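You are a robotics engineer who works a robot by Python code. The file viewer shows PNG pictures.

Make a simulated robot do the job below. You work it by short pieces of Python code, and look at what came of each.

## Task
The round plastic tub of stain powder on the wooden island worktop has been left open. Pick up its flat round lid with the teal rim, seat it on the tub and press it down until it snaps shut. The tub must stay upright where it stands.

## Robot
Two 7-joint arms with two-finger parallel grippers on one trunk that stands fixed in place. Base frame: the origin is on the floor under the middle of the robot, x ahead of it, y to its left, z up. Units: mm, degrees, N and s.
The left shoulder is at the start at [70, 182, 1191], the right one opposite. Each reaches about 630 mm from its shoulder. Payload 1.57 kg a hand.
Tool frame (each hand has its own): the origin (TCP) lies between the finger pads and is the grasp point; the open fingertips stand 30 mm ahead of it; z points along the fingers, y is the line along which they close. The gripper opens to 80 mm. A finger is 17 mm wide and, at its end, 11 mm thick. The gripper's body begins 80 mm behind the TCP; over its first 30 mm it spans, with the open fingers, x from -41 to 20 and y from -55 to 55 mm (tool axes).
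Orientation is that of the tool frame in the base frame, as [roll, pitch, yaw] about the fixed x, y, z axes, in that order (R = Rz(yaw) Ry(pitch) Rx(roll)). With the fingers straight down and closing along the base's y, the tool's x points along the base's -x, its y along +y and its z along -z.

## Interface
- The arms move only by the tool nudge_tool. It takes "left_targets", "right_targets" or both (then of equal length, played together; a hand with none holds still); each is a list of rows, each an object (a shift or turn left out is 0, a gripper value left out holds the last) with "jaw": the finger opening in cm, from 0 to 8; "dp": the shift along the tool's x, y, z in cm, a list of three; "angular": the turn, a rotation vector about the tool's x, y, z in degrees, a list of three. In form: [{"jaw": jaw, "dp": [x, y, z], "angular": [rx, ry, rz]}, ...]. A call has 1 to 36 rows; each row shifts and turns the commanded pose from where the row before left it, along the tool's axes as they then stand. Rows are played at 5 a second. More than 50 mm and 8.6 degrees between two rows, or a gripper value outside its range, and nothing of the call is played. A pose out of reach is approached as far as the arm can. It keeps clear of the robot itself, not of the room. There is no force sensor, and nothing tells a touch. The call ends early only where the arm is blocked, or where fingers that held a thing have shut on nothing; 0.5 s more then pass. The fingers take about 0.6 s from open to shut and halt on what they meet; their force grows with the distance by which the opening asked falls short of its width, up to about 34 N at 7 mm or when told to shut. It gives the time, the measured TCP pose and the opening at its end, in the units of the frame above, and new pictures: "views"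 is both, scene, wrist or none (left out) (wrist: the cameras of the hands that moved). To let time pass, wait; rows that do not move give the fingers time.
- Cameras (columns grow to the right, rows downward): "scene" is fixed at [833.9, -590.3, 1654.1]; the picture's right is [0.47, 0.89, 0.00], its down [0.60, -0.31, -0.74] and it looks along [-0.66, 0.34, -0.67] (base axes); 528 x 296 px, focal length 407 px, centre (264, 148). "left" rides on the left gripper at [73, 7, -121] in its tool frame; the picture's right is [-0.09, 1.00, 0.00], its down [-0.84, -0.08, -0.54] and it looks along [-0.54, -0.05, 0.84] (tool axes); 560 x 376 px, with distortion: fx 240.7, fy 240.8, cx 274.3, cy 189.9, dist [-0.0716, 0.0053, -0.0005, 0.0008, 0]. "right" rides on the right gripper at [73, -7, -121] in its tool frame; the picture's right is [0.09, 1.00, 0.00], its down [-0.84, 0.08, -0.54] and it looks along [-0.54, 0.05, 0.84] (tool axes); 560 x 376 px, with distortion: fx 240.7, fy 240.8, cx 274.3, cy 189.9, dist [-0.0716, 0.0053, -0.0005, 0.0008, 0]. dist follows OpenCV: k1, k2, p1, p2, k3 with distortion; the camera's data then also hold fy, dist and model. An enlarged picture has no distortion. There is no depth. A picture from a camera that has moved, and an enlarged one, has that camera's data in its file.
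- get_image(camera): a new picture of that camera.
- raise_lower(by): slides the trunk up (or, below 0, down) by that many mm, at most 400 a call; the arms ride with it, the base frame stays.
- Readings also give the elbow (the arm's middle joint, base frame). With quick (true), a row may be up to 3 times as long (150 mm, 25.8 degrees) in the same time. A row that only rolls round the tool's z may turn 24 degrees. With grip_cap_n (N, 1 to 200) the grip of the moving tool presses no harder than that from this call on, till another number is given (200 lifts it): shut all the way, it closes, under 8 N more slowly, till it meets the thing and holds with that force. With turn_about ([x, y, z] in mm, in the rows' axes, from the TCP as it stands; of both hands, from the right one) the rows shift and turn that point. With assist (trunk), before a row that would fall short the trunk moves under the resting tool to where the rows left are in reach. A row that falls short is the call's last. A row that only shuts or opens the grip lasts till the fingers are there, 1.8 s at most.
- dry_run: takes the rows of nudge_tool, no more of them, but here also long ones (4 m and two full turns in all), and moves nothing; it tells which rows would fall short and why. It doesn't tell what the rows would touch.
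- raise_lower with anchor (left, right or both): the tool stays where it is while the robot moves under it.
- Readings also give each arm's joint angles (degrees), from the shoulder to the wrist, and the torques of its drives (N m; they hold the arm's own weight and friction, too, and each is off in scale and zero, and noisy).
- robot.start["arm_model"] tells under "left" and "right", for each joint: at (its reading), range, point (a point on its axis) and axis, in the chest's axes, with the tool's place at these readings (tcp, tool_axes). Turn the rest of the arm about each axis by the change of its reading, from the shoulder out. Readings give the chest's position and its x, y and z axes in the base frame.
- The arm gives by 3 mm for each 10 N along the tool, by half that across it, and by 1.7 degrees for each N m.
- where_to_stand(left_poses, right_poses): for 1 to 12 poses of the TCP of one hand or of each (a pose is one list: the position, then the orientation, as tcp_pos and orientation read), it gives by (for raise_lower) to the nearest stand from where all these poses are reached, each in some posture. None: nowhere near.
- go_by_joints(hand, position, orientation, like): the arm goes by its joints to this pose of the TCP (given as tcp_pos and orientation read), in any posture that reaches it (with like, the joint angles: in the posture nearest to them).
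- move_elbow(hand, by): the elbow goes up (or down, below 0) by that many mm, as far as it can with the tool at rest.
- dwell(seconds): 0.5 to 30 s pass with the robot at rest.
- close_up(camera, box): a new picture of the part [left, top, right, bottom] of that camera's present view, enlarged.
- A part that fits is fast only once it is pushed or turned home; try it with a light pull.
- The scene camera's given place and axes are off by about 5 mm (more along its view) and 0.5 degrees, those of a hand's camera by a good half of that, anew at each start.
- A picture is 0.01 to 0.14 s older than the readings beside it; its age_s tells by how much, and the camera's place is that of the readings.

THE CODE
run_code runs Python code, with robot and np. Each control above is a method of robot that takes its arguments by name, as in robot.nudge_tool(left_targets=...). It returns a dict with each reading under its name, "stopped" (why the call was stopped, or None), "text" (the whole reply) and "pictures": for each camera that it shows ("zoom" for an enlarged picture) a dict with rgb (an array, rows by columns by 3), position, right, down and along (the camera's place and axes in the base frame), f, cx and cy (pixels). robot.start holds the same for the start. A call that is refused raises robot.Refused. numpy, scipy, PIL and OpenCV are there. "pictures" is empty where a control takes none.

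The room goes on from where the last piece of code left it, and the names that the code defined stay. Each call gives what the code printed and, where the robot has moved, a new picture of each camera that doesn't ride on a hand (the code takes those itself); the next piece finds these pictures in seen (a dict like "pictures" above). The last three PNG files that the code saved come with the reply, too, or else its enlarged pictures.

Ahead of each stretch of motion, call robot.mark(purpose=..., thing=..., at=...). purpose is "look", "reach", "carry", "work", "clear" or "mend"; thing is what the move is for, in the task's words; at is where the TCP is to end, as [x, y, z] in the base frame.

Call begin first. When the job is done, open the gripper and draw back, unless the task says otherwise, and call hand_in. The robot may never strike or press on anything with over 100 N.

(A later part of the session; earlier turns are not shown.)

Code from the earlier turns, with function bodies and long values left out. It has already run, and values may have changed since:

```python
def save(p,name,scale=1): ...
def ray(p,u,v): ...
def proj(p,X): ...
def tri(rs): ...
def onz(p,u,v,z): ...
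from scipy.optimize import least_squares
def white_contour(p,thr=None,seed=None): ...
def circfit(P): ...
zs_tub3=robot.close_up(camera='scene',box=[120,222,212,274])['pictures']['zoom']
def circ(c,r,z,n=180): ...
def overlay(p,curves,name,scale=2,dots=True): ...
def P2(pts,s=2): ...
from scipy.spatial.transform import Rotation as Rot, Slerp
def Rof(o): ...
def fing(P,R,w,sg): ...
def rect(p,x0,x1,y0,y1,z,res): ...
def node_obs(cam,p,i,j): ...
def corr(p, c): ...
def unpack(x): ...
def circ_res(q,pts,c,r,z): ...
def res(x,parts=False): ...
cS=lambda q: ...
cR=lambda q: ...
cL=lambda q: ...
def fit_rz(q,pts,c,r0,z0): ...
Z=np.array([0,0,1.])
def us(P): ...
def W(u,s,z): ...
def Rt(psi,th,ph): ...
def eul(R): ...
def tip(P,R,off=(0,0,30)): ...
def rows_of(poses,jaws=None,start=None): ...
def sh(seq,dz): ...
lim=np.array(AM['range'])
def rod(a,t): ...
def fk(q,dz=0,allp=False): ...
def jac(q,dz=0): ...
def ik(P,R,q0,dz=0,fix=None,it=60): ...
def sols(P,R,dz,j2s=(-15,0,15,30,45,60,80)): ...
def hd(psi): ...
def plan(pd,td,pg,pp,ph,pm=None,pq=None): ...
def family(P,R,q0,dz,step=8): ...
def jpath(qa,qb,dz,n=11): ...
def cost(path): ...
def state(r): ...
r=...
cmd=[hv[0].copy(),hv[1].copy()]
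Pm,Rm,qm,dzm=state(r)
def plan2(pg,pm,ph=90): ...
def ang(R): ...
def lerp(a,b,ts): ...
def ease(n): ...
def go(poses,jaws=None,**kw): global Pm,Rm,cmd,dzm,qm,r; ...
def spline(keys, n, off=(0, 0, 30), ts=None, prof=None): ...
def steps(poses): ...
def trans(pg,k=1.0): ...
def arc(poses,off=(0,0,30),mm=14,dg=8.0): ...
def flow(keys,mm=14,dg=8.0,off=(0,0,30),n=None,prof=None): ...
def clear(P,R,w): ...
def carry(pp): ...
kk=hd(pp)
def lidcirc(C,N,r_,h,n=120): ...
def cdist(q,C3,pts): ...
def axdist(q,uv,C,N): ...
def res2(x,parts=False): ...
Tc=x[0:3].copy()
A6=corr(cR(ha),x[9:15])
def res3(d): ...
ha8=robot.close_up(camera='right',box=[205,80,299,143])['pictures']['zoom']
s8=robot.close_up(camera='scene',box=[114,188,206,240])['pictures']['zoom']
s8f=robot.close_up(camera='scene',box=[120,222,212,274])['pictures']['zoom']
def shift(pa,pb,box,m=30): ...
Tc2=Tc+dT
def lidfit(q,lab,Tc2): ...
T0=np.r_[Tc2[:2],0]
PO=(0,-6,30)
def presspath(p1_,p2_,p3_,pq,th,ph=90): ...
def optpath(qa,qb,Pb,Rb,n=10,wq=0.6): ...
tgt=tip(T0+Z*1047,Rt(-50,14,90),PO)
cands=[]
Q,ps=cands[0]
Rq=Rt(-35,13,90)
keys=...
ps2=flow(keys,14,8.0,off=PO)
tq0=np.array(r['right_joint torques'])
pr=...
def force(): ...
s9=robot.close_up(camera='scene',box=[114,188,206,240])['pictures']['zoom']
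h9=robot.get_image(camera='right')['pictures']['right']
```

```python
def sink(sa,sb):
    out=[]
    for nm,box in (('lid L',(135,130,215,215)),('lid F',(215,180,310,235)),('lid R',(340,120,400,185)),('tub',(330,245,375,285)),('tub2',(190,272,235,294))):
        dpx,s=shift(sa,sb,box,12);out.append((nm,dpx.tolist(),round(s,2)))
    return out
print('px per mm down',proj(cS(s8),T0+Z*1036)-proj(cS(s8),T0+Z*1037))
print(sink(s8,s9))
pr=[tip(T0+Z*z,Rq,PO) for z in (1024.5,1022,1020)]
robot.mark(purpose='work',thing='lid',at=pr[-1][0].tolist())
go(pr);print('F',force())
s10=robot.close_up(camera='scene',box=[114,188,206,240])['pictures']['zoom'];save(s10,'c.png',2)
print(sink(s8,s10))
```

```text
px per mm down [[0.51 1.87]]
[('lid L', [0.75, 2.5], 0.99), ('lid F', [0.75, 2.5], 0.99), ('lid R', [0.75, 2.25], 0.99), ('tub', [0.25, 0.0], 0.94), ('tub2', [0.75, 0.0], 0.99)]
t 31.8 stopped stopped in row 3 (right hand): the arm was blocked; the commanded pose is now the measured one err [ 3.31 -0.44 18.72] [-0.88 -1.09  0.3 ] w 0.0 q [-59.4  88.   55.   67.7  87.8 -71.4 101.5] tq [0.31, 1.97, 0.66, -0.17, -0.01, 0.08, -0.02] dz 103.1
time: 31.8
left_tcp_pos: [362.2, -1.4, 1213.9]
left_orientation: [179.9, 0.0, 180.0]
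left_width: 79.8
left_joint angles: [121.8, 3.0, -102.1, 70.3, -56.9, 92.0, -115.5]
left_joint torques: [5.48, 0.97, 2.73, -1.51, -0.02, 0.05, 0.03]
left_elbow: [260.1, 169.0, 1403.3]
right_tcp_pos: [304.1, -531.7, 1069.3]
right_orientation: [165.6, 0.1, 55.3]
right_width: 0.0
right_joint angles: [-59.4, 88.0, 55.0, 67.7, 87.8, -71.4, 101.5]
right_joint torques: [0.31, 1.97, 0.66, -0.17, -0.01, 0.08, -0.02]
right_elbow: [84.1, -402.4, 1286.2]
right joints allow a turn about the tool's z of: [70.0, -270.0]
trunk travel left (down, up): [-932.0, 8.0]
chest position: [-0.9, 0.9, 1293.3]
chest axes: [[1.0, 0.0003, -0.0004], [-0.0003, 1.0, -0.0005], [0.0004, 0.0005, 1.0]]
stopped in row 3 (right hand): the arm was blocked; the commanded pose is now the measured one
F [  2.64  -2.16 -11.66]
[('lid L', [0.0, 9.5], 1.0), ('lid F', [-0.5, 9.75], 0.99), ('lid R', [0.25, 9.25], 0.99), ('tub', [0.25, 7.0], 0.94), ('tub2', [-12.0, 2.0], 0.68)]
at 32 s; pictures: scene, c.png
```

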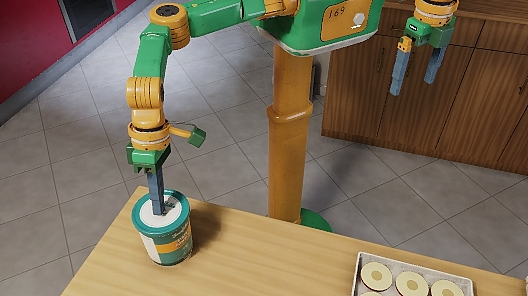

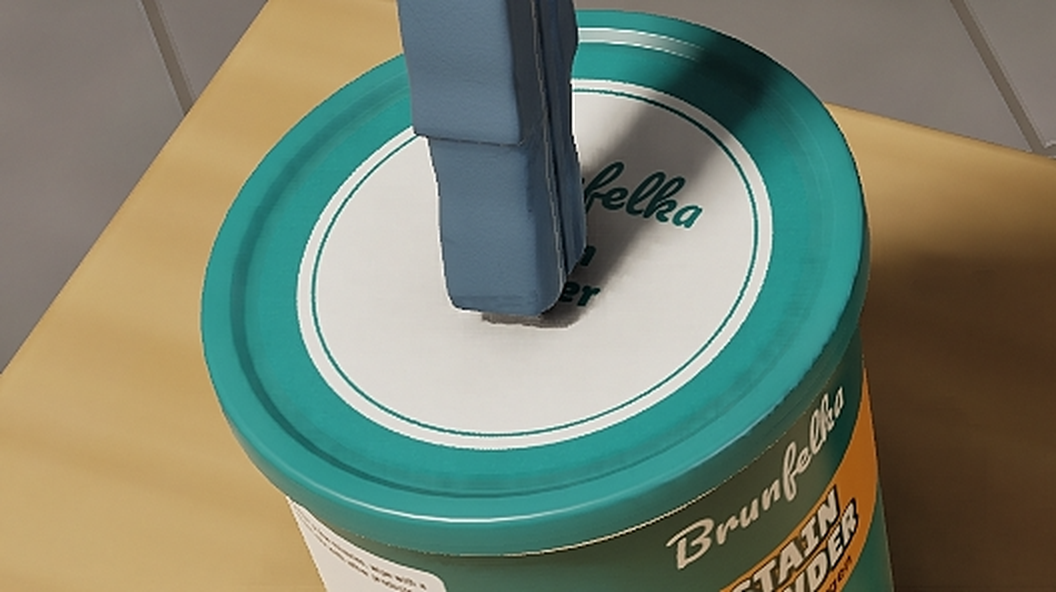

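```python
cmd=[Pm.copy(),Rm.copy()]
s10f=robot.close_up(camera='scene',box=[120,222,212,274])['pictures']['zoom'];save(s10f,'b.png',2)
for box,z in (((352,182,388,218),918),((305,60,385,145),990)):
    dpx,s=shift(zs_tub3,s10f,box);c=np.array([(box[0]+box[2])/2,(box[1]+box[3])/2])
    dT=onz(cS(s8f),*(c+dpx),z)-onz(cS(s8f),*c,z);print(dpx,s,dT)
Tc3=Tc+dT
def zon(q,uv,c,rad):
    o,d=ray(q,*uv);a=d[:2]@d[:2];b=(o[:2]-c[:2])@d[:2];cc=((o[:2]-c[:2])**2).sum()-rad**2
    t=(-b-np.sqrt(b*b-a*cc))/a;return (o+d*t)[2]
print('open: label top',[round(zon(A6,p_,Tc,50.9),2) for p_ in P2([(160,390),(125,540),(97,700)])],'rim',[round(zon(A6,p_,Tc,51.6),2) for p_ in P2([(344,400),(311,560),(285,748)])])
A8=cR(ha8)
print('loose: label top',[round(zon(A8,p_,Tc2,50.9),2) for p_ in P2([(428,200),(388,420),(362,700)])],'skirt',[round(zon(A8,p_,Tc2,54.7),2) for p_ in P2([(521,200),(483,420),(453,700)])],'top',[round(zon(A8,p_,Tc2,54.0),2) for p_ in P2([(668,200),(628,420),(594,700)])])
```

```text
[11.  -5.5] 0.9494338631629944 [-0.3   4.32  0.  ]
[11.5  -5.25] 0.9065995812416077 [-0.19  4.16  0.  ]
open: label top [np.float64(1023.27), np.float64(1023.29), np.float64(1023.18)] rim [np.float64(1033.99), np.float64(1034.14), np.float64(1034.36)]
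loose: label top [np.float64(1025.43), np.float64(1025.33), np.float64(1025.33)] skirt [np.float64(1032.04), np.float64(1032.01), np.float64(1031.97)] top [np.float64(1040.42), np.float64(1040.34), np.float64(1040.35)]
at 32 s; pictures: b.png
```

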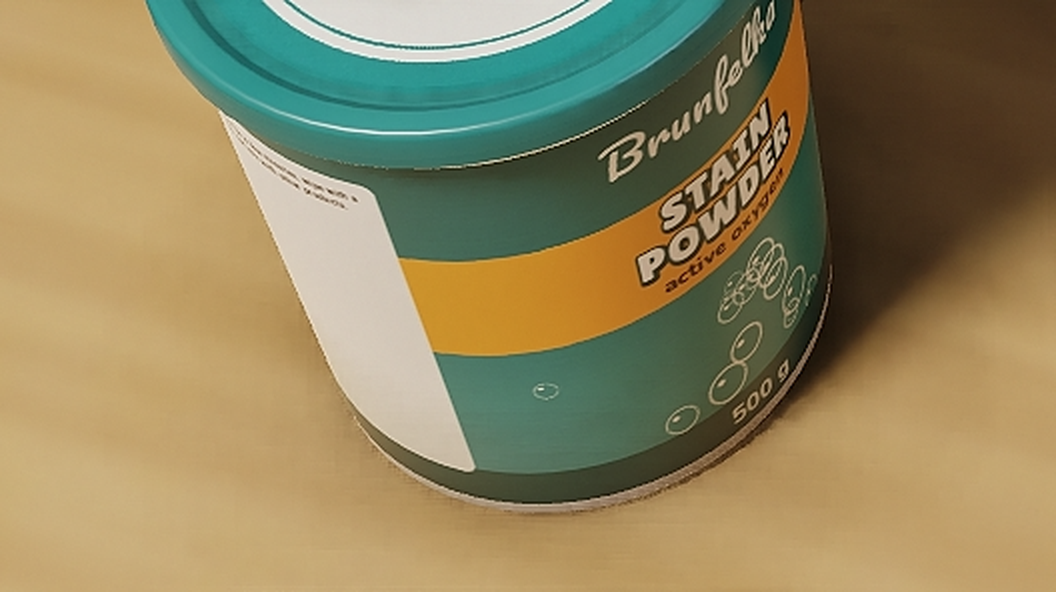

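```python
p0=cmd[0].copy();R=cmd[1];T0=np.r_[Tc3[:2],0]
endp=tip(T0-kk*70+Z*1135,Rt(-32,16,90),PO)
a=(p0+Z*22,R)
poses=[(p0+Z*3,R),(p0+Z*10,R),a]+lerp(a,endp,[0.18,0.42,0.67,0.88,1])
jaws=[None,None,None,3,6,8,None,None]
dd=robot.dry_run(right_targets=rows_of(poses,jaws));print(dd['text'])
if 'every row' in dd['text']:
    robot.mark(purpose='clear',thing='lid',at=endp[0].tolist())
    go(poses,jaws)
    s11=robot.close_up(camera='scene',box=[114,188,206,240])['pictures']['zoom'];save(s11,'c.png',2)
    print(sink(s8,s11));print(sink(s10,s11))
    print(lidfit(s11,white_contour(s11,150,(260,190))[::15],Tc3))
    save(robot.close_up(camera='scene',box=[90,183,235,272])['pictures']['zoom'],'a.png',2)
    save(robot.get_image(camera='right')['pictures']['right'],'b.png',2)
```

```text
every row is in reach
t 33.8 stopped None err [ 1.54 -4.42 -3.29] [ 0.13  0.39 -0.3 ] w 80.2 q [ -38.    72.4   73.1   98.4   72.7 -109.9  108.9] tq [1.17, 4.76, 2.31, 0.51, 0.03, 0.18, 0.03] dz 105.3
[('lid L', [-0.25, 9.75], 0.99), ('lid F', [-0.5, 9.75], 0.99), ('lid R', [0.0, 9.25], 1.0), ('tub', [0.0, 7.0], 0.94), ('tub2', [-12.0, 2.0], 0.67)]
[('lid L', [-0.25, 0.0], 1.0), ('lid F', [-0.25, 0.0], 1.0), ('lid R', [-0.25, 0.0], 1.0), ('tub', [-0.25, 0.0], 0.99), ('tub2', [-0.25, 0.0], 0.99)]
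(array([  -0.1 ,   -0.45, 1028.21]), array([-0.15, -0.01]), np.float64(0.5555615621379032))
at 34 s; pictures: scene, c.png, a.png, b.png
```

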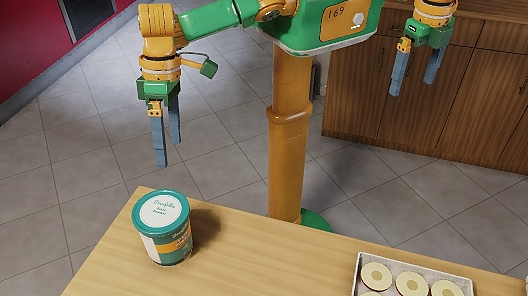

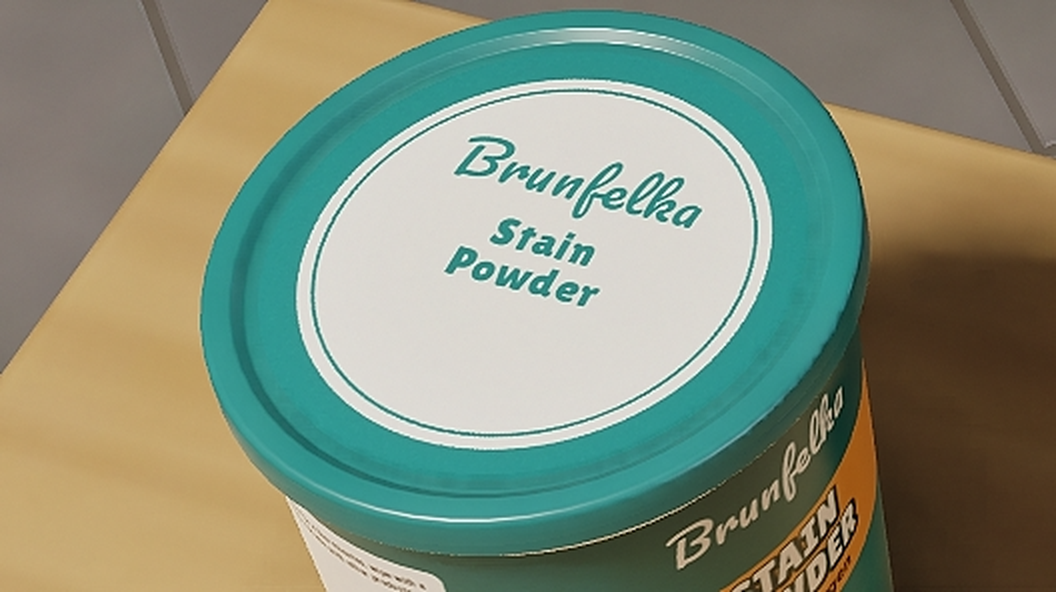

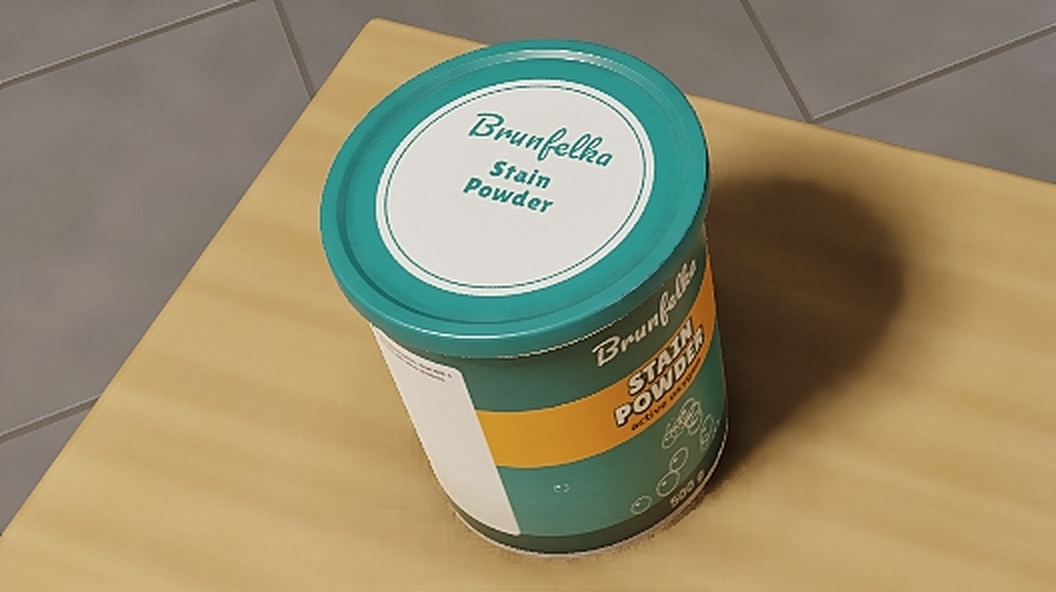

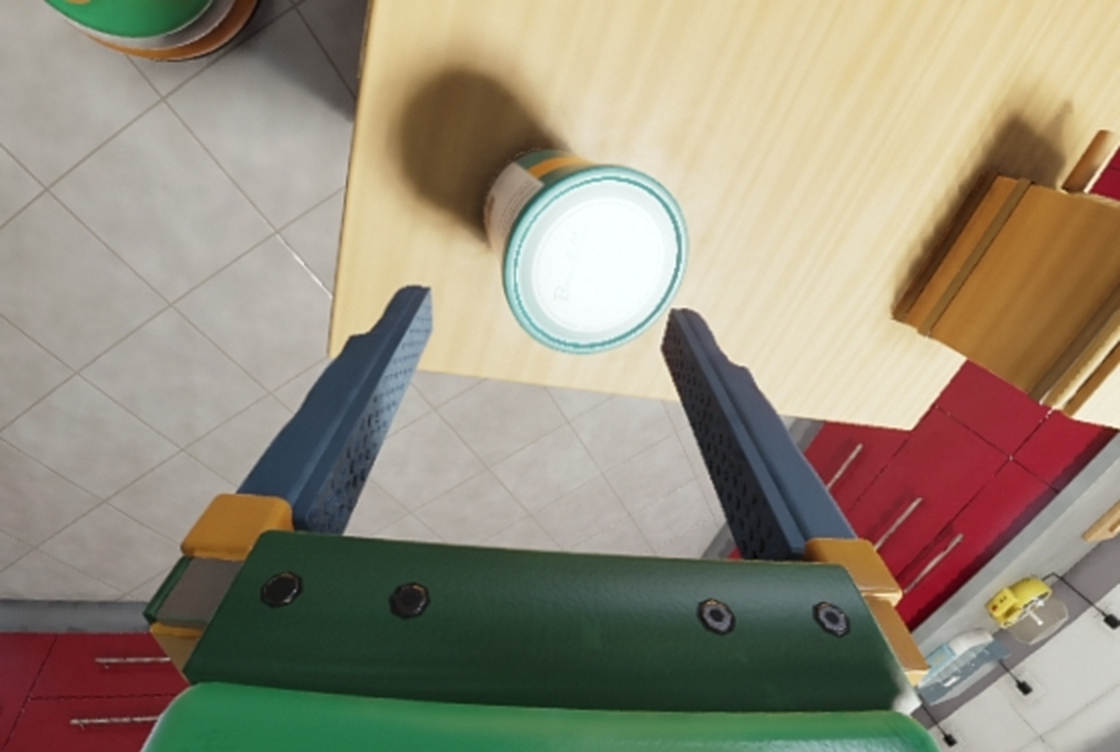

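Request:
hand_in()

```text
Handed in.
```

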